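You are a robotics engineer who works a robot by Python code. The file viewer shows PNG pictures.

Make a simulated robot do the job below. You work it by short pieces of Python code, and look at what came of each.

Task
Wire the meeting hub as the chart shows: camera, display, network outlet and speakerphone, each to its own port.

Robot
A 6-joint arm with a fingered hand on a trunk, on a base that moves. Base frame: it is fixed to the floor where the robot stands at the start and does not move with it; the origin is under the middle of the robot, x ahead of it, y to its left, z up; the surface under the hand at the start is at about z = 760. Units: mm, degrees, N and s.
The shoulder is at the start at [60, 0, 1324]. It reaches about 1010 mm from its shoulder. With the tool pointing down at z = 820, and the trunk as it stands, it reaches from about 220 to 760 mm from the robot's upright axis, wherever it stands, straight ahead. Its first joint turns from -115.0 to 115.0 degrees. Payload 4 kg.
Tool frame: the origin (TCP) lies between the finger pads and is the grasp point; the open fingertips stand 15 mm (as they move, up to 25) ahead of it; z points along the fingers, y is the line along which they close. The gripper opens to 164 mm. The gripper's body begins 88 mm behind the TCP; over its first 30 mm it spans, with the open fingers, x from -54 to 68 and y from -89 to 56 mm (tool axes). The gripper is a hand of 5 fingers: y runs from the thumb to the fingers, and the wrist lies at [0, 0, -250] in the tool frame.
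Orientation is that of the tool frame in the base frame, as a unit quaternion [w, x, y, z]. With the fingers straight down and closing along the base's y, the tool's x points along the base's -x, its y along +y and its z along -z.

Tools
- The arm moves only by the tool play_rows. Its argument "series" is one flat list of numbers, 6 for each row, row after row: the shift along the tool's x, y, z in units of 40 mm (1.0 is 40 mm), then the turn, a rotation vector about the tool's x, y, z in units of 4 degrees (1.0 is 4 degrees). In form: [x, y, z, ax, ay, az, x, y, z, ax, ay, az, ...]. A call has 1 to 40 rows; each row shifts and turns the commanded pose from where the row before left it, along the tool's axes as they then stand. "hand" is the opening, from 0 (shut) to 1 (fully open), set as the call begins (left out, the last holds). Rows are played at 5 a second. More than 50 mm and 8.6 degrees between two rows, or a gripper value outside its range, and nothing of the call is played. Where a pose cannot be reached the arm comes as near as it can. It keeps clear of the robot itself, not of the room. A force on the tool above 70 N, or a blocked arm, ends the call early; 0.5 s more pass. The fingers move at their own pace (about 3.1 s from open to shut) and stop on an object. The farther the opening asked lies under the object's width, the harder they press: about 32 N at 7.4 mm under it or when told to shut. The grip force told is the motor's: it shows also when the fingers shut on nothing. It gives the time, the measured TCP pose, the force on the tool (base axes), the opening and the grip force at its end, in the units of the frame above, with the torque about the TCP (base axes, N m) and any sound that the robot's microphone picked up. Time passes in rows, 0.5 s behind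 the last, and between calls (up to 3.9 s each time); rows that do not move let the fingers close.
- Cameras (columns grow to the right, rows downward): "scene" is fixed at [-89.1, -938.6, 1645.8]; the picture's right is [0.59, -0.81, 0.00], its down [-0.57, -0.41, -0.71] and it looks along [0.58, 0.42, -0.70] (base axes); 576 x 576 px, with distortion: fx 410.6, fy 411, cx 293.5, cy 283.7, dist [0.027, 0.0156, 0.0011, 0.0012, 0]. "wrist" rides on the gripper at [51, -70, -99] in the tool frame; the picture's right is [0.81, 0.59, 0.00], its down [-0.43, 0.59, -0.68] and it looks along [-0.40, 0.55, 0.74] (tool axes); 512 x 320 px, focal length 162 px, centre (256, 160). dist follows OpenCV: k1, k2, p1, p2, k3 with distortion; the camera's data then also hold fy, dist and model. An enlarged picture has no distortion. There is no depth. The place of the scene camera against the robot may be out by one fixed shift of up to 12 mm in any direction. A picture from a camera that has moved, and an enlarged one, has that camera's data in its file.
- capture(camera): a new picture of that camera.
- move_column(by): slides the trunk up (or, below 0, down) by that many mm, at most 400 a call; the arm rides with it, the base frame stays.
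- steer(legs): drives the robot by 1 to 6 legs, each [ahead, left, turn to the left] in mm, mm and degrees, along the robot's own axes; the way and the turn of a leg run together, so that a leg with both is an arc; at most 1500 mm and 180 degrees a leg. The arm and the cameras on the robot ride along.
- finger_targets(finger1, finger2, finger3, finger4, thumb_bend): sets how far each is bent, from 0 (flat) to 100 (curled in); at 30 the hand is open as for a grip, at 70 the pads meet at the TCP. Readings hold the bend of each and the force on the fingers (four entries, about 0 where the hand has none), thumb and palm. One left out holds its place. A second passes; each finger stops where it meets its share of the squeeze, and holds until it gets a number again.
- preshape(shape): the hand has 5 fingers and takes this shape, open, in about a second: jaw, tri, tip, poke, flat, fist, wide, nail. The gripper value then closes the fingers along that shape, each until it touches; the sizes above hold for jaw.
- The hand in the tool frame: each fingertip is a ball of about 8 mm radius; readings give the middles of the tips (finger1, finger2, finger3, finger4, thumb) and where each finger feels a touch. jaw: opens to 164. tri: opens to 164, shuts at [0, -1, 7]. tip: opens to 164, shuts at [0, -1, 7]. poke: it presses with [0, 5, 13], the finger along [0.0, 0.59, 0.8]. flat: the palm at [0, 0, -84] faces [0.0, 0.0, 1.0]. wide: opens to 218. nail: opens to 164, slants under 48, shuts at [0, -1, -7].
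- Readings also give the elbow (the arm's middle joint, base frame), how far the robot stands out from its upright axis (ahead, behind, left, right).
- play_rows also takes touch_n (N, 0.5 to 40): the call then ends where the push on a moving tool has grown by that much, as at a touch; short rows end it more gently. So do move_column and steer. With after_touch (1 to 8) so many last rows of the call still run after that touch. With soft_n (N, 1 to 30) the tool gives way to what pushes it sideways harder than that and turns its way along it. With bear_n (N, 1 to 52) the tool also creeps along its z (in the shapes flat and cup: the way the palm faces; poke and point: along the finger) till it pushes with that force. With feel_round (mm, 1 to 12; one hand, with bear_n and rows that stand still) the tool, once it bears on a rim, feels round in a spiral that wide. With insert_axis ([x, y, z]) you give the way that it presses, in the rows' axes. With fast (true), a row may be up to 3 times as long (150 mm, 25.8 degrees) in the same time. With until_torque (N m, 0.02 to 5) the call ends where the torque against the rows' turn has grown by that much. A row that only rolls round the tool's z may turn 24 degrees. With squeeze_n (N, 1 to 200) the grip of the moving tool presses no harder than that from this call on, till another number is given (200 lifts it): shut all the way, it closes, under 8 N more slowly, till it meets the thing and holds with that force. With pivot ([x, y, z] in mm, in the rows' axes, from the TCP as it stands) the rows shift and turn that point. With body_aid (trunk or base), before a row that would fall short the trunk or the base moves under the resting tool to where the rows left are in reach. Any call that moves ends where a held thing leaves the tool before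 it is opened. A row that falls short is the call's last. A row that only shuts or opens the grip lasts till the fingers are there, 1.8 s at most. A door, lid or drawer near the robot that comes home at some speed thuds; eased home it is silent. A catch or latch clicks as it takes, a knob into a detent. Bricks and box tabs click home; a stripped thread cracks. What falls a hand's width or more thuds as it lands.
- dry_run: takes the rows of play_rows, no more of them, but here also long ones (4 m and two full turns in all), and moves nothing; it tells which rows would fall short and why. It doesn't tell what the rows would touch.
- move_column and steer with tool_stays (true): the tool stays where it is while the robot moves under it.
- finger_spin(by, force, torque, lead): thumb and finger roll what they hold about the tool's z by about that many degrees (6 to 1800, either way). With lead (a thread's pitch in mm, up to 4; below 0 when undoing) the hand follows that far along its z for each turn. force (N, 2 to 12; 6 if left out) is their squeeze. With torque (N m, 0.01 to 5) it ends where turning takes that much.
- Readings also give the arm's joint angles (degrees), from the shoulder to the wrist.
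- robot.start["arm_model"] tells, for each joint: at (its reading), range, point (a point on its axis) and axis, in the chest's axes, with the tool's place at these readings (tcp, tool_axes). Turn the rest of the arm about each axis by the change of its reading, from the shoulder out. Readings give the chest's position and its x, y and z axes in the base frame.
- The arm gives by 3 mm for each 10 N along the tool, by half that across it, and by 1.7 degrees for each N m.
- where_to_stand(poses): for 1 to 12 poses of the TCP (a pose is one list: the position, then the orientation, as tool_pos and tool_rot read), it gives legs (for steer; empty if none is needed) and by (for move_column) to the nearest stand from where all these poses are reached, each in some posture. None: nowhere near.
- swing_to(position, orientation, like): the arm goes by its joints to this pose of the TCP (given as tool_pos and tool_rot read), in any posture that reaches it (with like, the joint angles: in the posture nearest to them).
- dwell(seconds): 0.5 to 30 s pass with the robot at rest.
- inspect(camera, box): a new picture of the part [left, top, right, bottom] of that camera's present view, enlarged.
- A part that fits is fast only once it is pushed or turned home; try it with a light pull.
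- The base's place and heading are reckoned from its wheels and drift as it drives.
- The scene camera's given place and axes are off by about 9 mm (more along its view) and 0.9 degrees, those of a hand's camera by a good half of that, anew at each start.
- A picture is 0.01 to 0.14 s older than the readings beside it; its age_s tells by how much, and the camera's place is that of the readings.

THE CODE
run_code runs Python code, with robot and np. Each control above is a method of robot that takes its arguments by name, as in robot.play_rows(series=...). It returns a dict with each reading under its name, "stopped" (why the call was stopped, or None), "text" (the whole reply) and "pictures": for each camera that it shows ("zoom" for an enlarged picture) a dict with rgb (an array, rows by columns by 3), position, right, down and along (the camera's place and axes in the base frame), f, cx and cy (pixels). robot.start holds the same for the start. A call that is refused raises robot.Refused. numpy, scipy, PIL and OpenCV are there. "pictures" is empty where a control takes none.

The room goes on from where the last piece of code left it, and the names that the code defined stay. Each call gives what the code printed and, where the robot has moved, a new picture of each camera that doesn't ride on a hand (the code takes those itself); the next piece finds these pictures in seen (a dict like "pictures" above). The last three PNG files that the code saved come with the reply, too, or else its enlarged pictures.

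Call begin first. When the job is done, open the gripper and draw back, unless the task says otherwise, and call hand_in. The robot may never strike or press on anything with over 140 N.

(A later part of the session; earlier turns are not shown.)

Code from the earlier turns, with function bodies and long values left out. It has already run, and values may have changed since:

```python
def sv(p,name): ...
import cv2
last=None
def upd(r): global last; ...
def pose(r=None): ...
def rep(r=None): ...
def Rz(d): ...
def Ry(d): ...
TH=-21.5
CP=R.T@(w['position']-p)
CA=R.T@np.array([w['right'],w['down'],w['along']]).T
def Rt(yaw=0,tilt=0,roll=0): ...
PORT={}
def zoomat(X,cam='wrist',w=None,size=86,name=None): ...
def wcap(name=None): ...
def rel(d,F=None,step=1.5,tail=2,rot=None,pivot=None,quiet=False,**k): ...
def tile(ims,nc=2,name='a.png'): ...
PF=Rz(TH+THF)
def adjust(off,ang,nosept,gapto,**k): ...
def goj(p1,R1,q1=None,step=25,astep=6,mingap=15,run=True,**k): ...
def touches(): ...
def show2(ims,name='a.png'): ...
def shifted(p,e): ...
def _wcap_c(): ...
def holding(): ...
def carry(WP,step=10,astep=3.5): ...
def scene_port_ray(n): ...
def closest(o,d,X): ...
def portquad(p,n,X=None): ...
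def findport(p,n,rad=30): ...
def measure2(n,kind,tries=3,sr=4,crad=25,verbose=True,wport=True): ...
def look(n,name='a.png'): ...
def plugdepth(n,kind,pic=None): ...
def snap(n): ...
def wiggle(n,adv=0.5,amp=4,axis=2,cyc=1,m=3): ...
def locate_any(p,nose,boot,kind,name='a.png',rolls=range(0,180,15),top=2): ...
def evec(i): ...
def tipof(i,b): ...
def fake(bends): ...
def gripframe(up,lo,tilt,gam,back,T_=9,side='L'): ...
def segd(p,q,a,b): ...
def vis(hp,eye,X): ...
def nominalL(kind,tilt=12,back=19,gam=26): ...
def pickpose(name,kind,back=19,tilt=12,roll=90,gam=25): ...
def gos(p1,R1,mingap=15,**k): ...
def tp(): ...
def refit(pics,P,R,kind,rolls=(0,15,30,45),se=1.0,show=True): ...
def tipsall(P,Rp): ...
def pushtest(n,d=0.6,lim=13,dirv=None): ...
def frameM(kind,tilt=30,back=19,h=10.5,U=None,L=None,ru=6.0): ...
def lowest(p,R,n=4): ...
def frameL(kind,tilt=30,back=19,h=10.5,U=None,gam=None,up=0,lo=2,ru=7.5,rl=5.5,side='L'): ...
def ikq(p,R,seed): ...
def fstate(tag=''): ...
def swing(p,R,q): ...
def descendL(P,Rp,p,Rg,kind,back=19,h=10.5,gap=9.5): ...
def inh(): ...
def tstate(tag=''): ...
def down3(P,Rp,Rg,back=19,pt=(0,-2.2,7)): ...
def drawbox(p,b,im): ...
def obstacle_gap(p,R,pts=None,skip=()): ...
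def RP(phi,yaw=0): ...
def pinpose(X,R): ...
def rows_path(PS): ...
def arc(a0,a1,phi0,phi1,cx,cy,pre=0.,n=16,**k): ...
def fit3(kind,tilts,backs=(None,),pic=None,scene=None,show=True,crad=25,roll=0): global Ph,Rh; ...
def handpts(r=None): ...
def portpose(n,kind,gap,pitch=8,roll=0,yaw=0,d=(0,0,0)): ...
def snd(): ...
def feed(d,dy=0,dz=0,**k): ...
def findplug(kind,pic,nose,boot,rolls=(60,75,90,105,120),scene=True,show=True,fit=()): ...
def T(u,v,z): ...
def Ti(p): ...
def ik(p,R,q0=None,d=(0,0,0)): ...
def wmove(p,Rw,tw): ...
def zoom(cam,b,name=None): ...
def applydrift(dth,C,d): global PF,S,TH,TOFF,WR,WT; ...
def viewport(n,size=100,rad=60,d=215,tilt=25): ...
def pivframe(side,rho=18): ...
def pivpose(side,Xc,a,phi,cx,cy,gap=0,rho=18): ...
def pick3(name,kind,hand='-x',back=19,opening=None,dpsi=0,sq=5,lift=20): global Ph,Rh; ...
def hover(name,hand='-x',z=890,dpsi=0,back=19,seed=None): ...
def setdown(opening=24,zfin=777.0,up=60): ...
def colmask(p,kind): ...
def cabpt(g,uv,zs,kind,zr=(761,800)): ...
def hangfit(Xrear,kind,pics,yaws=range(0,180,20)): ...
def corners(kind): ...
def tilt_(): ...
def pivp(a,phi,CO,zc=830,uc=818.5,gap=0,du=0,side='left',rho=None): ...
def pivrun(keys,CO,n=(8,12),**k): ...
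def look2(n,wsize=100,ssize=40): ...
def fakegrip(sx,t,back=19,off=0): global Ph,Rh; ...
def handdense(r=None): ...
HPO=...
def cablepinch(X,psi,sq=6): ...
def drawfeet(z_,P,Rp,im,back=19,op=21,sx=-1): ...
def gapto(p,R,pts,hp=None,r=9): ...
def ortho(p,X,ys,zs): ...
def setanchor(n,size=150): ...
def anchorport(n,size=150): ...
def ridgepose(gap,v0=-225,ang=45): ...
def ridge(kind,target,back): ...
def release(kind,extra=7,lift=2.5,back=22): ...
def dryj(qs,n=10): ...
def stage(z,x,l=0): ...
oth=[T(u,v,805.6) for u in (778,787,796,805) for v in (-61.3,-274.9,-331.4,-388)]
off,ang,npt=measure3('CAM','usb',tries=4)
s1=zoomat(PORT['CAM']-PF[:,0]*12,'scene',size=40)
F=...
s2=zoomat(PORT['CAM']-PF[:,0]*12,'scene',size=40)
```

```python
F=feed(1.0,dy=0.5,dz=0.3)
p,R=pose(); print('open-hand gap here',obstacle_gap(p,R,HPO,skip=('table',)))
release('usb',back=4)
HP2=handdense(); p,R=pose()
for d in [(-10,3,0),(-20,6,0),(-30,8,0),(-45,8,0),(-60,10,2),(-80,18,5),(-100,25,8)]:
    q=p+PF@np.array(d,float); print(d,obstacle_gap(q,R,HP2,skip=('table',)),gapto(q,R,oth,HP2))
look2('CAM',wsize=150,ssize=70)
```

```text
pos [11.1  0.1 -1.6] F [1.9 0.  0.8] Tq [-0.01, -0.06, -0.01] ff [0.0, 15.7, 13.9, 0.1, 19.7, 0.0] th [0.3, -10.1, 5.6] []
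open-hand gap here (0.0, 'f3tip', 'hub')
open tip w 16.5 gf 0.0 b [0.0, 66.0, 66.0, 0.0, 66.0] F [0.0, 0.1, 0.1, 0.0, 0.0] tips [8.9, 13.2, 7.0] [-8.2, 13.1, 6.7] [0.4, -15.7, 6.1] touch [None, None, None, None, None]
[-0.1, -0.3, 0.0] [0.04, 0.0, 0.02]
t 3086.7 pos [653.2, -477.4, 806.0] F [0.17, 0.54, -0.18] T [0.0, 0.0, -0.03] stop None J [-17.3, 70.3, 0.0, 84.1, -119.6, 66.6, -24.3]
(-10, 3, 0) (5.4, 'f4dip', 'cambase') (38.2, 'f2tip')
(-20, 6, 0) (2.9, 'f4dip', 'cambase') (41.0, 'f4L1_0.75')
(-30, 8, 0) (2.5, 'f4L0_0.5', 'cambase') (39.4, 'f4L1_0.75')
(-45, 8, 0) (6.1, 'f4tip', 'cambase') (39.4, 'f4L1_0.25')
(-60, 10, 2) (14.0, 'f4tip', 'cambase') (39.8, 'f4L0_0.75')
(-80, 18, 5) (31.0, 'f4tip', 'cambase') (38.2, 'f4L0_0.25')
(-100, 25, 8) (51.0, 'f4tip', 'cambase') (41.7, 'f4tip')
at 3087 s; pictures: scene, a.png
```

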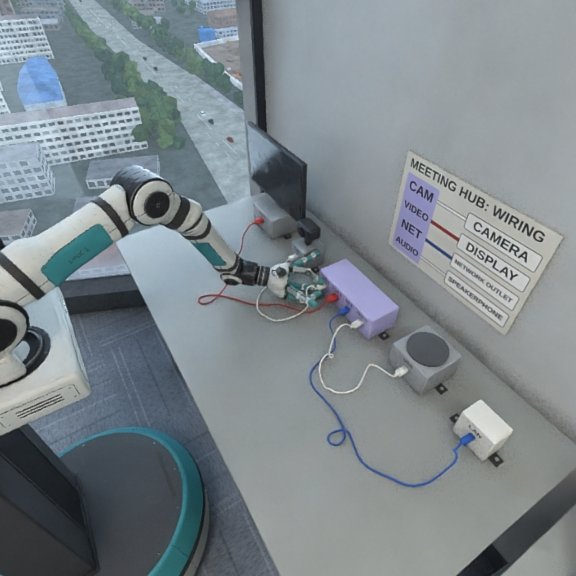

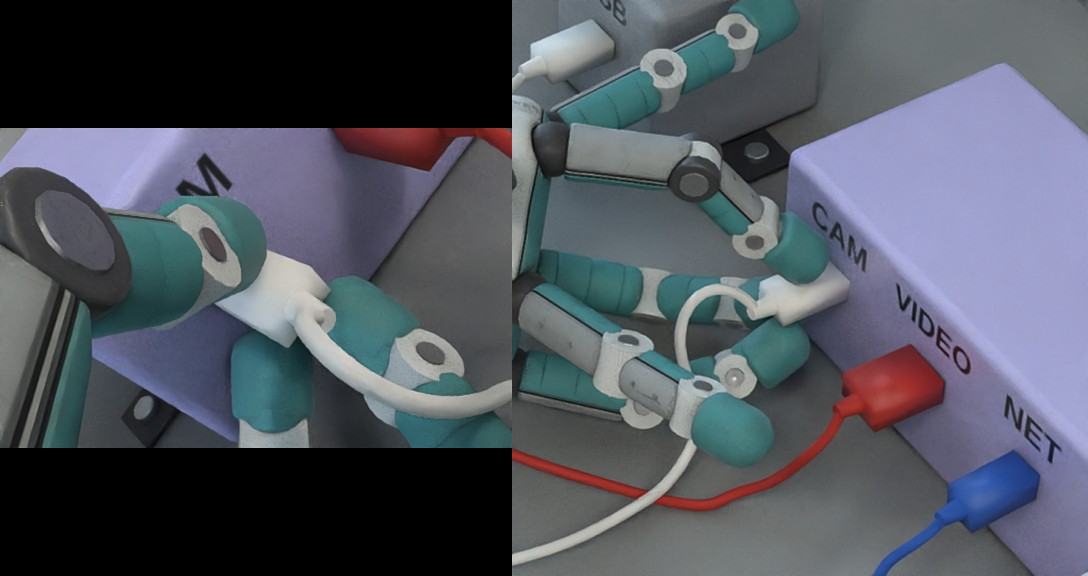

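```python
rel([-24,3,0],PF,step=2,touch_n=2.5); tstate()
z0=zoomat(T(760,-200,800),'scene',size=80)
if not last['stopped']: rel([-26,3,1],PF,step=2,touch_n=2.5); tstate()
z1=zoomat(T(760,-200,800),'scene',size=80); tile([z0['rgb'],z1['rgb']]); sv(wcap(),'b.png')
```

```text
t 3090.0 pos [632.4, -465.4, 805.7] F [1.37, -0.2, -0.34] T [0.01, -0.03, 0.01] stop None J [-18.4, 68.5, 0.0, 89.0, -119.6, 68.5, -21.7]
 tip w 15.8 gf 0.1 b [0.0, 66.0, 66.0, 0.0, 66.0] F [0.0, 0.1, 0.1, 0.1, 0.1] tips [8.9, 13.2, 7.0] [-8.2, 13.1, 6.7] [0.5, -15.9, 6.6] touch [None, None, None, None, None]
t 3093.4 pos [608.9, -452.4, 807.5] F [0.24, -0.41, 0.1] T [0.02, -0.02, 0.0] stop None J [-19.7, 66.6, 0.0, 94.0, -119.3, 70.5, -19.0]
 tip w 16.9 gf 0.0 b [0.0, 66.0, 66.0, 0.0, 66.0] F [0.0, 0.1, 0.0, 0.0, 0.1] tips [8.9, 13.2, 7.0] [-8.2, 13.1, 6.7] [0.5, -16.5, 5.9] touch [None, None, None, None, None]
at 3093 s; pictures: scene, a.png, b.png
```

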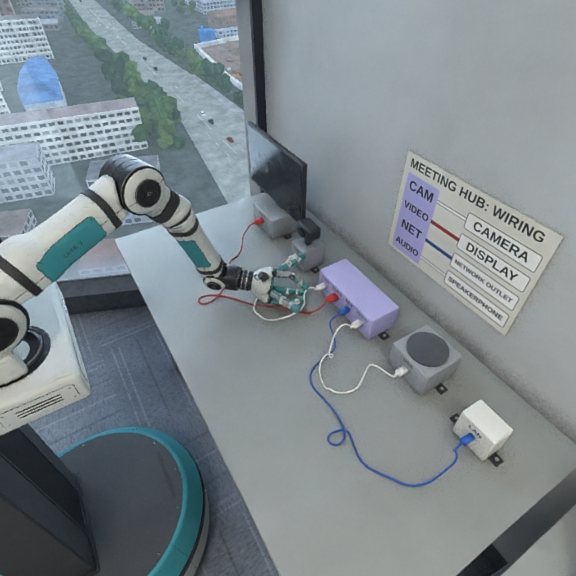

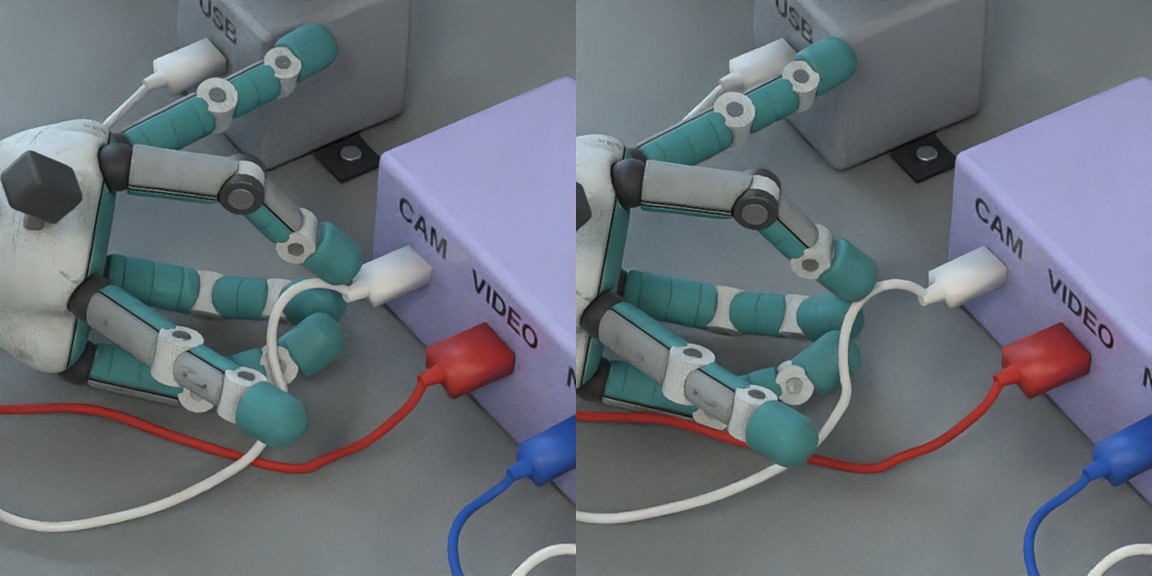

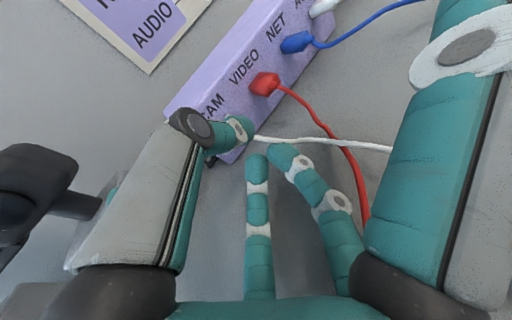

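```python
rel([-22,10,3],PF,step=2.5,touch_n=2.5)
z0=zoomat(T(740,-190,800),'scene',size=100)
if not last['stopped']: rel([-8,4,35],PF,step=4,touch_n=2.5); tstate()
z1=zoomat(T(740,-190,800),'scene',size=100); tile([z0['rgb'],z1['rgb']]); sv(wcap(),'b.png')
```

```text
t 3096.0 pos [590.8, -437.0, 809.8] F [0.17, 0.09, 0.04] T [0.03, 0.01, 0.03] stop None J [-21.6, 65.1, 0.0, 97.7, -118.0, 72.0, -17.3]
t 3098.6 pos [586.7, -429.2, 845.1] F [-0.35, -0.04, -0.01] T [-0.02, 0.02, 0.02] stop None J [-22.3, 59.4, 0.0, 102.4, -117.0, 71.7, -18.4]
 tip w 16.9 gf 0.0 b [0.0, 66.0, 66.0, 0.0, 66.0] F [0.0, 0.0, 0.0, 0.0, 0.0] tips [9.8, 13.0, 7.7] [-8.2, 13.1, 6.7] [0.5, -16.5, 5.9] touch [None, None, None, None, None]
at 3099 s; pictures: scene, a.png, b.png
```

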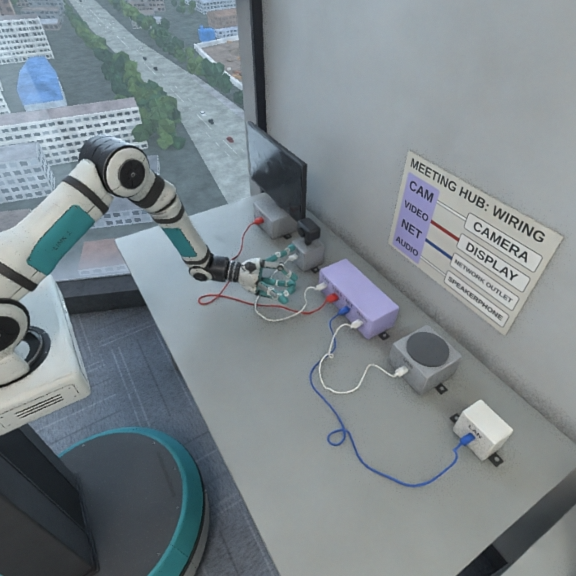

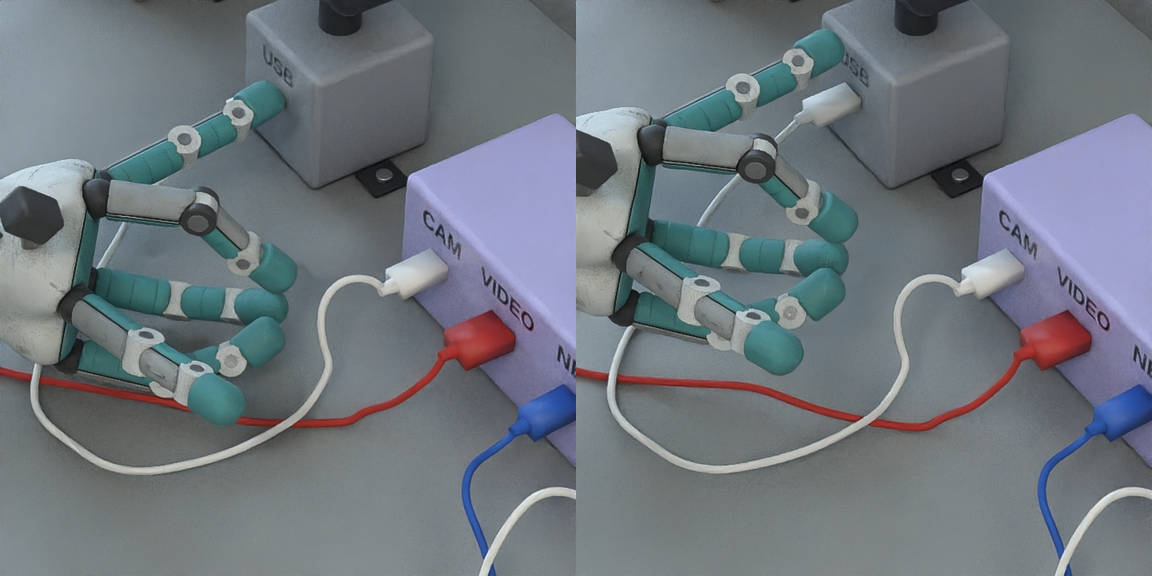

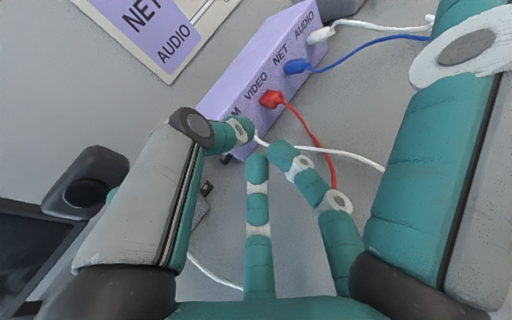

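```python
p,R=pose(); gos(p+PF@np.array([-30,0,90.]),R,step=12,quiet=True)
pt=T(560,-120,1010); q1=ikq(pt,Rt(-90),[-10,22,0,108,0,45,10]); goj(pt,Rt(-90),q1=q1)
ims=[]
for n in ['display','camera','CAM','VIDEO','NET','AUDIO','spk','LAN']:
    z=zoomat(PORT[n]-PF[:,0]*12,'scene',size=32); im=cv2.resize(z['rgb'],(384,384),interpolation=cv2.INTER_AREA)
    cv2.putText(im,n,(8,24),cv2.FONT_HERSHEY_SIMPLEX,0.8,(255,255,0),2); ims.append(im)
tile(ims[:4],2,'a.png'); tile(ims[4:],2,'b.png')
```

```text
goj to [-13.  18.   0. 103.   0.  59.  13.] rows 27 gap (80.3, 'f4tip', 'camhead')
t 3106.5 pos [473.4, -307.3, 1011.8] F [0.13, 0.79, 0.02] T [0.02, 0.01, 0.02] stop None J [-12.6, 17.9, 0.0, 103.2, 0.1, 58.9, 12.9]
   err [-0.1 -1.7  1.8]
at 3107 s; pictures: scene, a.png, b.png
```

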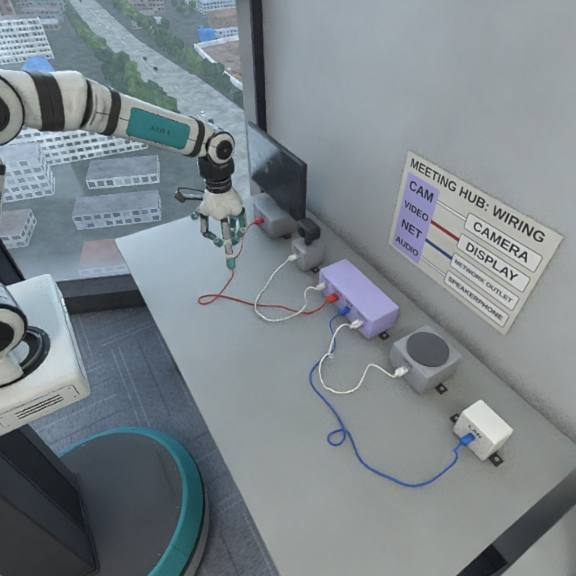

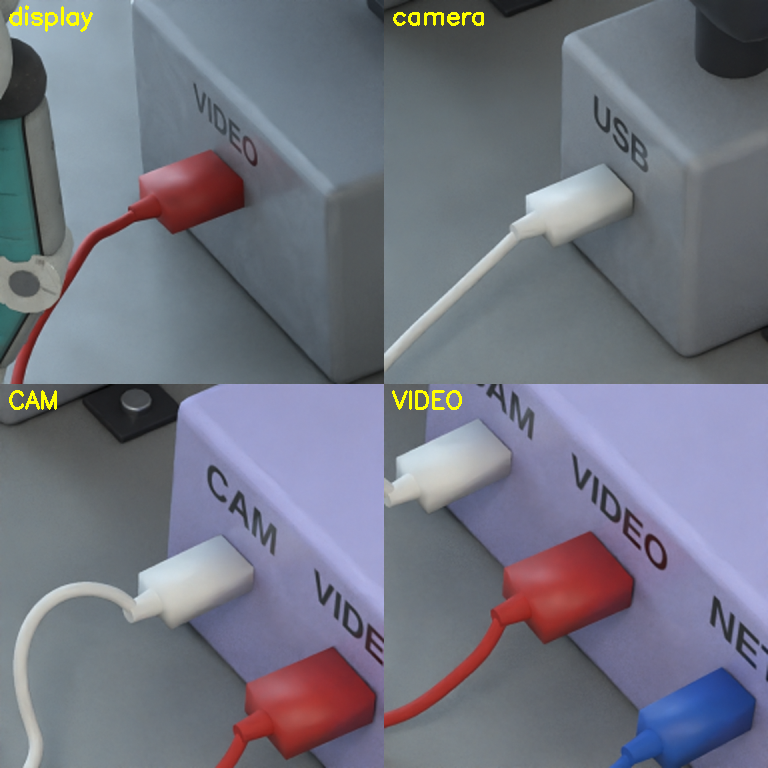

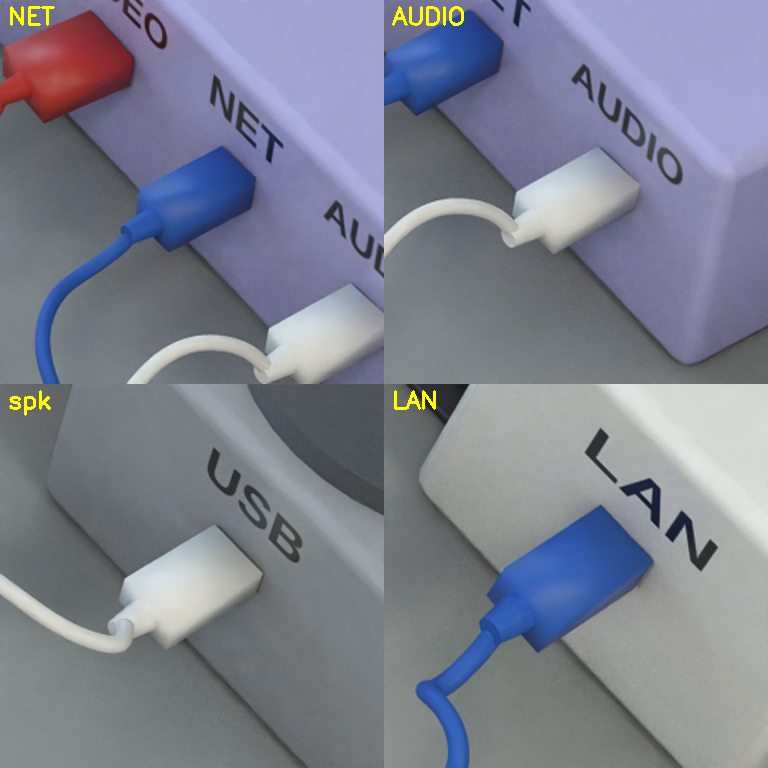

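```python
HP2=handdense()
def sidepose(vcam,zt,ucam=806,yaw=-180,tilt=0):
    R=Rz(TH)@Ry(-tilt)@Rz(-TH)@Rt(yaw); c=T(ucam,vcam,zt+99); return c-R@CP,R
for vcam,zt,tilt in [(-170,885,0),(-170,885,10),(-280,885,10),(-20,965,10),(-20,965,20),(200,900,20),(-480,900,20)]:
    p,R=sidepose(vcam,zt,tilt=tilt); q,e=ik(p,R,[0,50,0,70,0,50,90]); print(vcam,zt,tilt,Ti(p).round(),obstacle_gap(p,R,HP2),q.round(),round(e,1))
```

```text
-170 885 0 [ 756. -238.  884.] (46.5, 'f1tip', 'hub') [ 0. 56.  0. 60. -0. 64. 90.] 0.0
-170 885 10 [ 774. -238.  877.] (31.6, 'f2tip', 'hub') [ 0. 53.  0. 69. -0. 49. 90.] 0.0
-280 885 10 [ 774. -348.  877.] (31.6, 'f2tip', 'hub') [10. 54.  0. 66.  2. 50. 79.] 0.0
-20 965 10 [774. -88. 957.] (26.0, 'cam', 'screen') [-12.  50.   0.  61.  -3.  59. 104.] 0.0
-20 965 20 [793. -88. 953.] (21.7, 'f2tip', 'camhead') [-13.  47.   0.  69.  -6.  45. 107.] 0.0
200 900 20 [793. 132. 888.] (-9.0, 'f1dip', 'screen') [-29.  71.   0.  35. -12.  57. 125.] 0.0
-480 900 20 [ 793. -548.  888.] (30.1, 'f2tip', 'spk') [26. 62.  0. 51. 11. 49. 58.] 0.0
at 3107 s; pictures: none, as the robot has not moved
```

```python
def sideview(vcam,zt,names,tilt=10,ucam=805,size=86):
    p,R=sidepose(vcam,zt,ucam=ucam,tilt=tilt); q=ikq(p,R,[0,50,0,70,0,50,90]); goj(p,R,q1=q,mingap=15,step=20)
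    w=wcap(); out=[]
    for n in names:
        z=zoomat(PORT[n]-PF[:,0]*5,'wrist',w=w,size=size); im=z['rgb'].copy(); cv2.putText(im,n,(8,24),cv2.FONT_HERSHEY_SIMPLEX,0.8,(255,255,0),2); out.append(im); SV[n]=z
    return out
SV={}
pt=T(640,-120,1000); goj(pt,Rt(-180),q1=ikq(pt,Rt(-180),[-10,25,0,100,0,55,100]))
ims=sideview(-35,965,['camera'])
p,R=sidepose(-185,965,tilt=10); gos(p,R,step=15,quiet=True)
ims+=sideview(-185,885,['CAM'])
ims+=sideview(-243,885,['VIDEO'])
ims+=sideview(-300,885,['NET'])
ims+=sideview(-356,885,['AUDIO'])
tile(ims,2)
```

```text
goj to [-11.  31.   0.  86.  -0.  63. 101.] rows 16 gap (101.5, 'f1tip', 'camhead')
t 3110.2 pos [547.7, -334.5, 999.9] F [-0.18, 0.07, -0.15] T [0.03, 0.01, -0.01] stop None J [-11.1, 30.1, 0.0, 86.8, -0.2, 63.1, 101.7]
   err [-0.3  0.5 -0.1]
goj to [-11.  49.   0.  63.  -2.  59. 102.] rows 9 gap (30.4, 'cam', 'screen')
t 3112.6 pos [678.7, -366.6, 956.2] F [0.3, 0.27, -0.03] T [0.02, 0.01, -0.01] stop None J [-11.0, 48.3, 0.0, 63.7, -2.2, 57.9, 102.1]
   err [ 1.1  1.4 -0.4]
goj to [ 2. 52.  0. 69.  0. 49. 88.] rows 5 gap (32.3, 'f2tip', 'hub')
t 3116.8 pos [623.1, -508.0, 875.5] F [0.18, -0.08, 0.1] T [0.01, 0.01, 0.01] stop None J [1.8, 51.8, 0.0, 69.6, 0.2, 48.6, 88.7]
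   err [ 0.4 -0.5 -1.1]
goj to [ 7. 53.  0. 68.  1. 49. 83.] rows 4 gap (31.2, 'f2tip', 'hub')
t 3118.2 pos [601.6, -561.0, 878.0] F [0.16, -0.32, 0.03] T [-0.01, 0.02, 0.0] stop None J [6.7, 52.5, 0.0, 68.0, 1.5, 49.5, 82.5]
   err [0.2 0.5 1.4]
goj to [11. 54.  0. 65.  2. 51. 77.] rows 4 gap (32.2, 'f2tip', 'hub')
t 3119.4 pos [580.8, -615.5, 877.6] F [-0.34, -0.59, -0.03] T [0.03, -0.03, 0.03] stop None J [11.6, 54.1, 0.0, 65.3, 2.6, 50.8, 77.1]
   err [ 0.3 -1.   1. ]
goj to [16. 57.  0. 60.  3. 53. 73.] rows 4 gap (32.0, 'f2tip', 'hub')
t 3121.3 pos [559.9, -664.9, 875.2] F [-0.13, -0.17, 0.1] T [0.01, 0.03, -0.02] stop None J [16.0, 56.5, 0.0, 61.0, 3.3, 52.9, 72.9]
   err [-0.1  1.7 -1.4]
at 3121 s; pictures: scene, a.png
```

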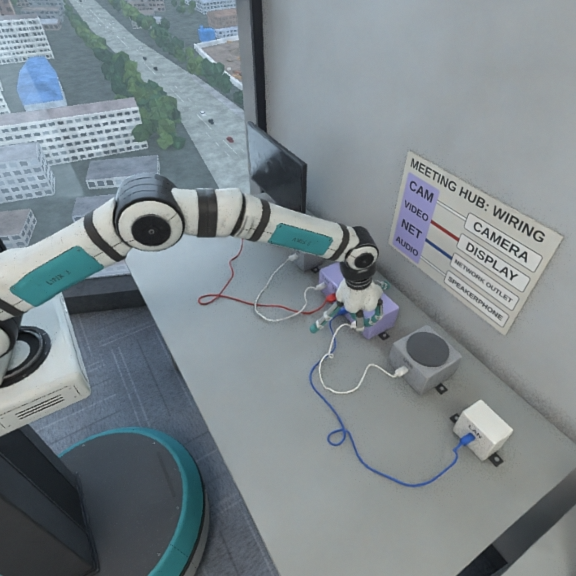

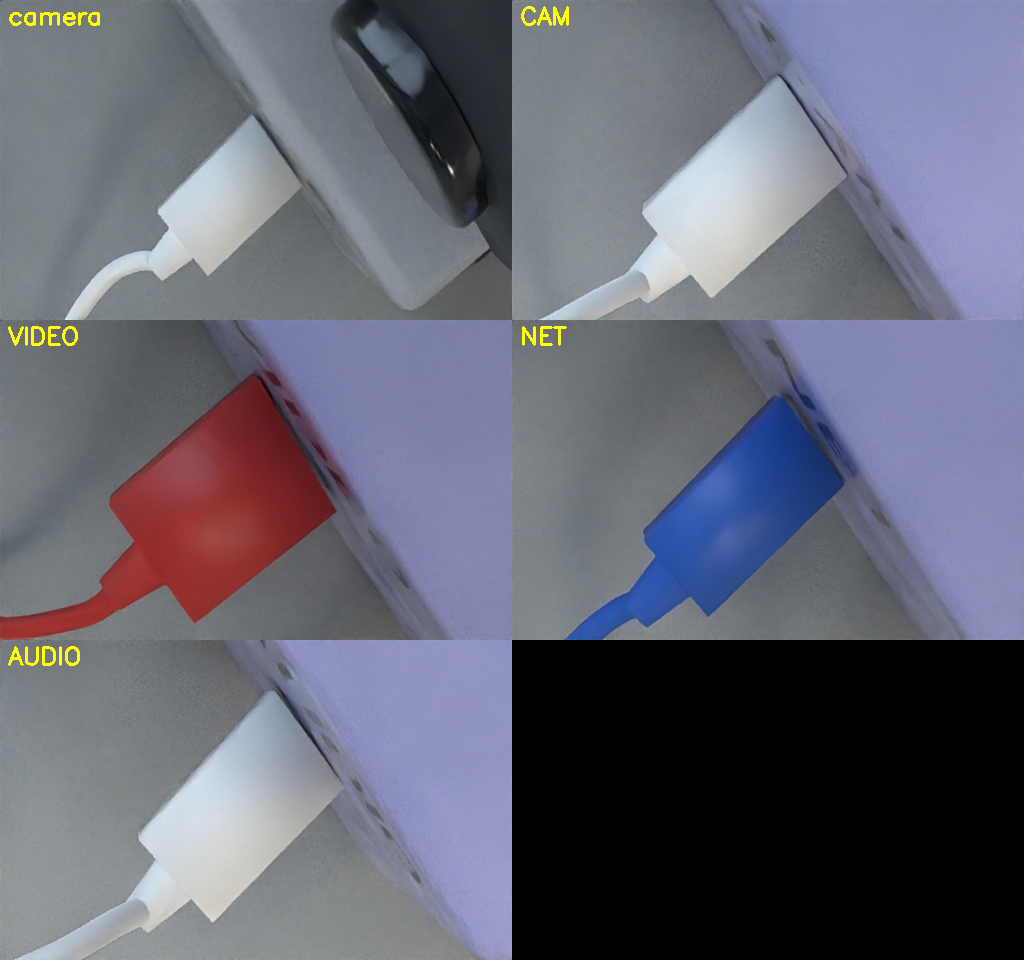

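```python
ims=sideview(-515,900,['spk'],tilt=20,ucam=802)
for vcam,zt,tilt in [(-620,900,35),(-660,890,45),(-690,880,55)]:
    p,R=sidepose(vcam,zt,ucam=801,tilt=tilt); q,e=ik(p,R,last['joint angles']); print(vcam,zt,tilt,Ti(p).round(),obstacle_gap(p,R,HP2),q.round(),round(e,1))
w=wcap(); z=zoomat(PORT['LAN']-PF[:,0]*5,'wrist',w=w,size=86); tile(ims+[z['rgb']]); sv(w,'b.png')
```

```text
goj to [29. 65.  0. 45. 12. 52. 56.] rows 10 gap (23.8, 'f2tip', 'spk')
t 3124.0 pos [516.7, -821.5, 888.4] F [-0.09, 0.22, -0.37] T [-0.01, -0.02, 0.0] stop None J [28.7, 64.7, 0.0, 45.6, 11.7, 52.4, 55.9]
   err [-0.  -1.   0.8]
-620 900 35 [ 817. -688.  888.] (35.3, 'f3tip', 'LAN') [37. 81.  0. 19. 25. 53. 43.] 0.0
-660 890 45 [ 836. -728.  882.] (23.0, 'f3tip', 'LAN') [39. 88.  0. 12. 37. 47. 34.] 11.0
-690 880 55 [ 854. -758.  880.] (19.8, 'f4tip', 'LAN') [41. 90.  0. 12. 52. 41. 21.] 24.0
at 3124 s; pictures: scene, a.png, b.png
```

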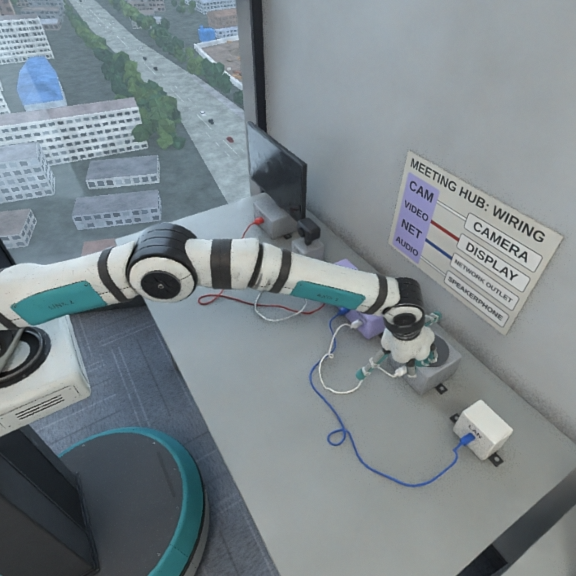

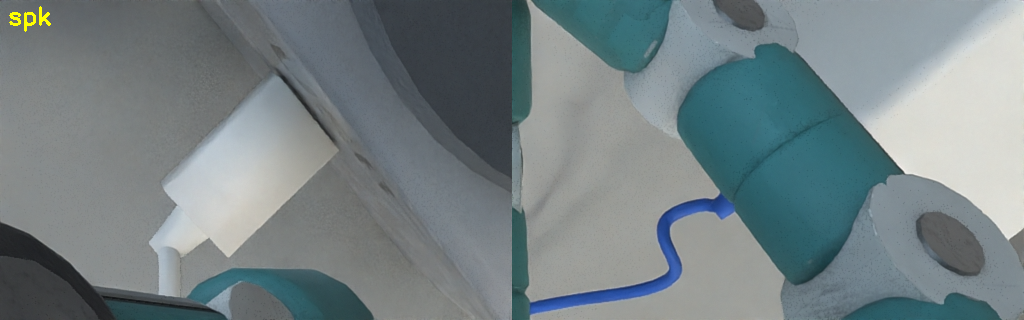

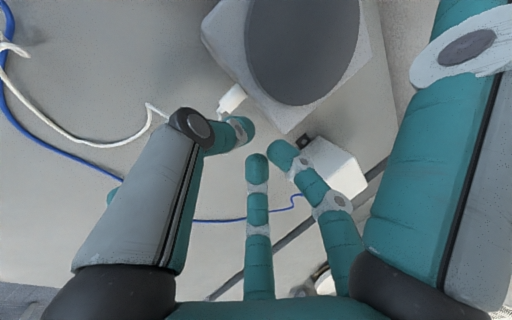

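```python
best=None
for vcam,zt,tilt,yaw in [(-590,905,28,-180),(-600,905,30,-195),(-600,905,30,-165),(-610,900,33,-180),(-600,905,30,-150)]:
    p,R=sidepose(vcam,zt,ucam=800,tilt=tilt,yaw=yaw); q,e=ik(p,R,last['joint angles']); c=CA.T@(R.T@(PORT['LAN']-p)-CP)
    print(vcam,zt,tilt,yaw,Ti(p).round(),obstacle_gap(p,R,HP2),q.round(),round(e,1),'px',(256+161.7*c[0]/c[2]).round(),(160+161.7*c[1]/c[2]).round())
```

```text
-590 905 28 -180 [ 803. -658.  892.] (36.8, 'thtip', 'spk') [34. 74.  0. 30. 19. 54. 48.] 0.0 px 276.0 172.0
-600 905 30 -195 [ 793. -653.  884.] (31.0, 'thtip', 'spk') [35. 68.  0. 43. 23. 46. 58.] 0.0 px 301.0 166.0
-600 905 30 -165 [ 823. -679.  902.] (52.7, 'f3tip', 'LAN') [35. 83.  0. 12. 19. 59. 35.] 10.1 px 239.0 171.0
-610 900 33 -180 [ 812. -678.  888.] (41.0, 'f3L0_0.25', 'LAN') [36. 77.  0. 26. 24. 51. 44.] 0.0 px 263.0 174.0
-600 905 30 -150 [ 842. -684.  912.] (61.7, 'f3tip', 'LAN') [34. 83.  0. 12. 19. 58. 20.] 24.6 px 207.0 165.0
at 3124 s; pictures: none, as the robot has not moved
```

```python
rel([-10,0,35],PF,step=8,quiet=True)
upd(robot.play_rows(series=[0]*6*12,hand=110/164)); tstate()
HP2=handdense()
p,R=sidepose(-600,915,ucam=800,tilt=32); print(obstacle_gap(p,R,HP2)); q=ikq(p,R,last['joint angles']); goj(p,R,q1=q,mingap=15,step=15)
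w=wcap(); z=zoomat(PORT['LAN']-PF[:,0]*5,'wrist',w=w,size=80); z2=zoomat(PORT['LAN']-PF[:,0]*8,'scene',size=24); show2([z['rgb'],z2['rgb']]); sv(w,'b.png')
```

```text
tip w 107.9 gf 0.2 b [0.0, 44.0, 44.0, 0.0, 44.0] F [0.0, 0.1, 0.0, 0.0, 0.1] tips [37.5, 49.6, 6.7] [-37.2, 49.1, 5.9] [0.0, -62.7, 6.0] touch [None, None, None, None, None]
(38.0, 'f3tip', 'LAN')
goj to [35. 74.  0. 30. 23. 51. 45.] rows 8 gap (38.0, 'f3tip', 'LAN')
t 3132.3 pos [506.4, -906.0, 901.0] F [-0.11, 0.01, -0.08] T [0.01, -0.01, -0.01] stop None J [35.3, 74.0, 0.0, 29.8, 23.2, 51.5, 44.3]
   err [ 0.9  1.4 -1.3]
at 3132 s; pictures: scene, a.png, b.png
```

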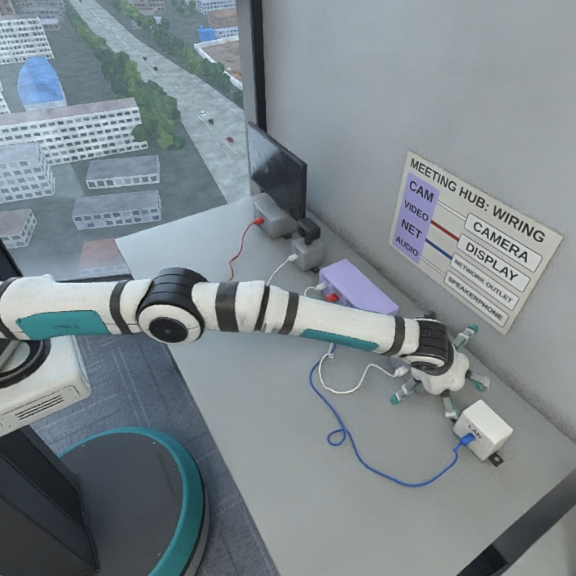

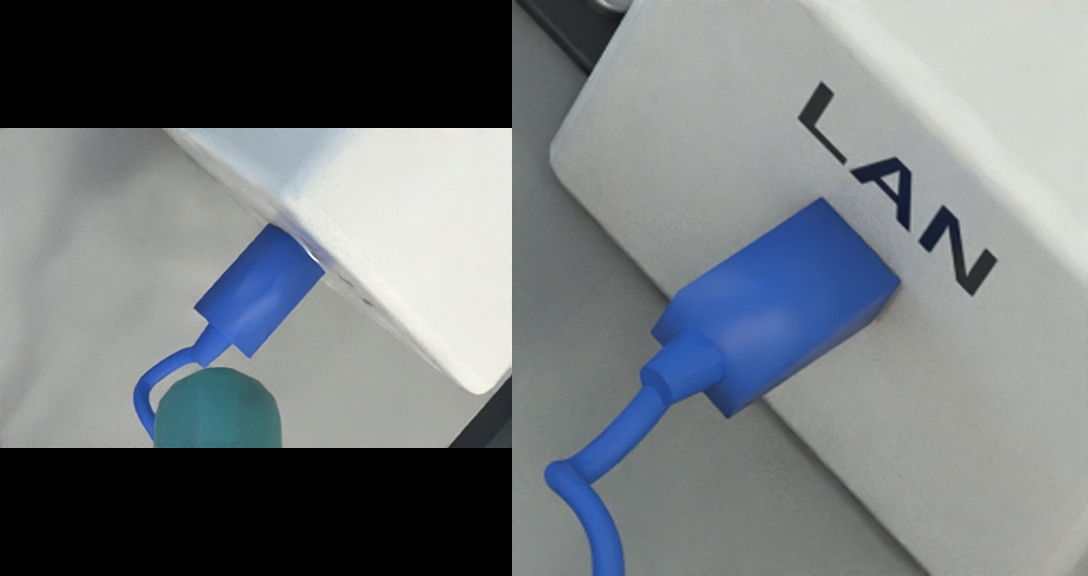

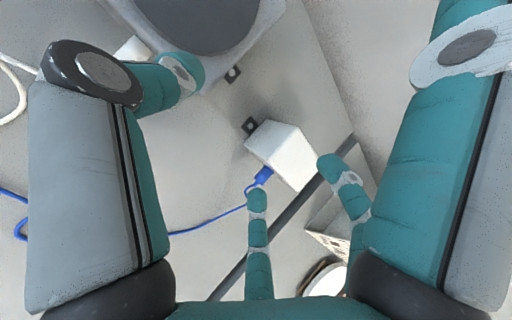

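```python
p,R=pose(); gos(p+PF@np.array([-60,40,70.]),R,step=15,quiet=True)
pt=T(470,-233,1030); goj(pt,Rt(-90),q1=ikq(pt,Rt(-90),[0,10,0,115,0,55,0]))
upd(robot.play_rows(series=[0]*6*8,hand=1.0)); tstate()
upd(robot.move_column(by=120)); rep(); print(Ti(pose()[0]).round())
upd(robot.dwell(seconds=3))
a=robot.inspect(camera='scene',box=[190,170,530,510])['pictures']['zoom']; b=robot.inspect(camera='scene',box=[380,145,570,335])['pictures']['zoom']
tile([a['rgb'],b['rgb']])
ims=[]
for n in ['display','camera','CAM','VIDEO','NET','AUDIO','spk','LAN']:
    z=zoomat(PORT[n]-PF[:,0]*12,'scene',size=32); im=cv2.resize(z['rgb'],(288,288),interpolation=cv2.INTER_AREA)
    cv2.putText(im,n,(8,24),cv2.FONT_HERSHEY_SIMPLEX,0.7,(255,255,0),2); ims.append(im)
tile(ims,4,'b.png')
```

```text
goj to [ -1.   1.   0. 121.  -0.  57.   1.] rows 22 gap (126.2, 'thtip', 'spk')
t 3140.2 pos [347.7, -379.5, 1028.2] F [-0.1, 0.13, 0.15] T [0.02, 0.03, -0.01] stop None J [0.0, 1.6, 0.0, 121.3, -0.2, 57.1, 0.4]
   err [-0.7 -1.7 -1.8]
 tip w 164.0 gf 0.0 b [0.0, 30.0, 30.0, 0.0, 30.0] F [0.1, 0.0, 0.0, 0.0, 0.1] tips [53.3, 71.9, 6.5] [-53.2, 72.9, 6.0] [0.1, -89.7, 7.3] touch [None, None, None, None, None]
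t 3145.0 pos [347.7, -378.7, 1146.9] F [-0.2, -0.6, -0.6] T [0.03, -0.01, -0.03] stop None J [0.0, 1.6, 0.0, 121.3, -0.2, 57.0, 0.4]
[ 470. -234. 1147.]
at 3148 s; pictures: scene, a.png, b.png
```

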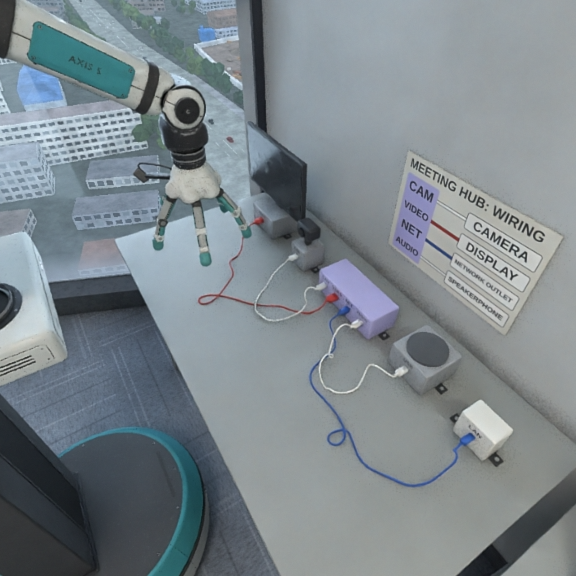

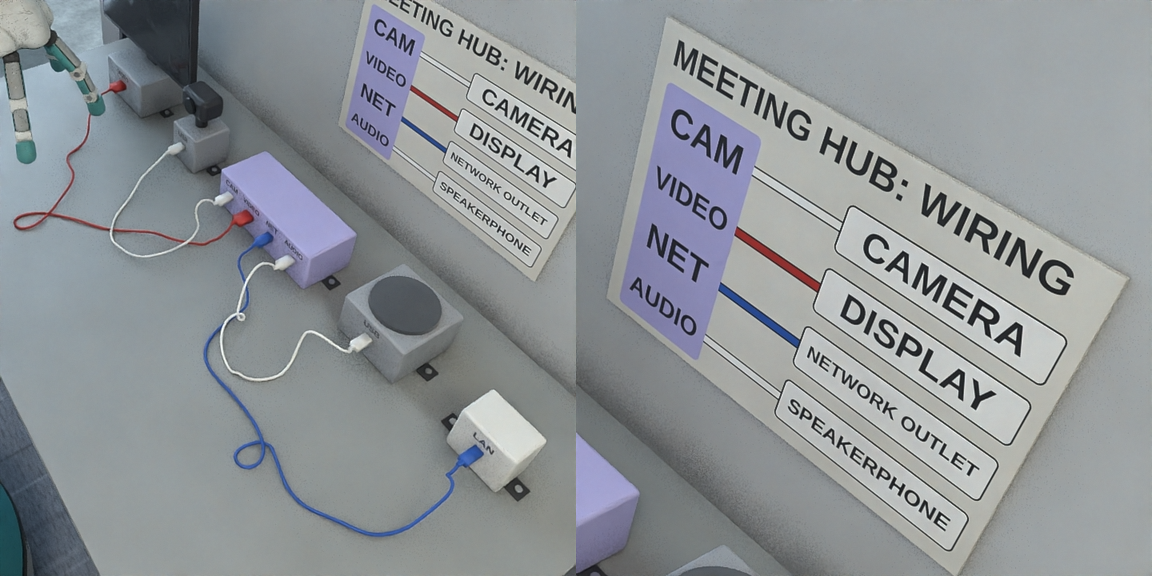

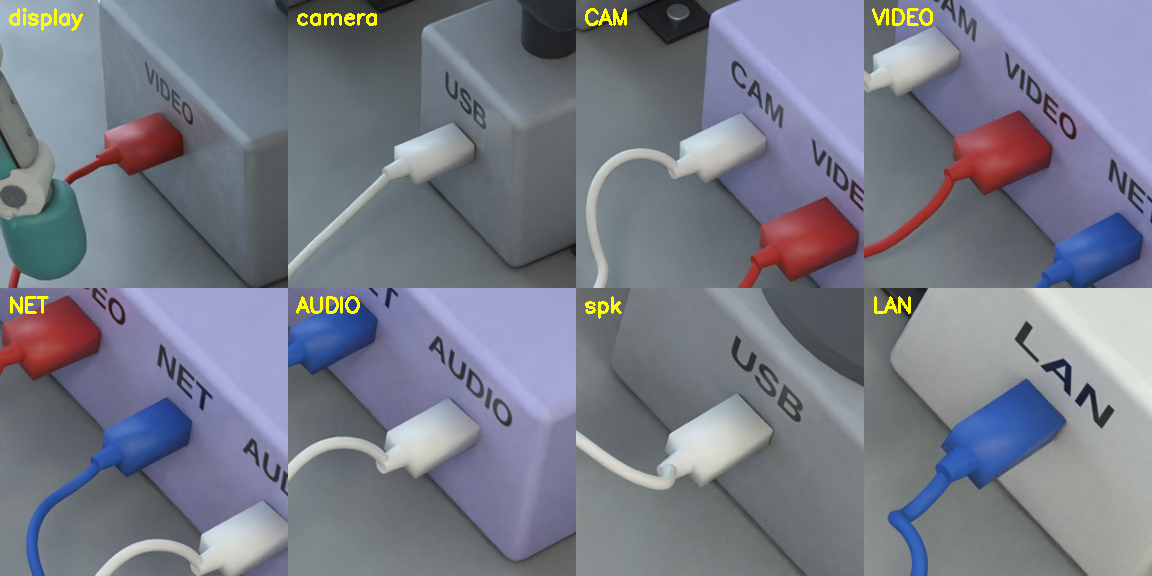

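Request:
hand_in()

```text
Handed in.
```

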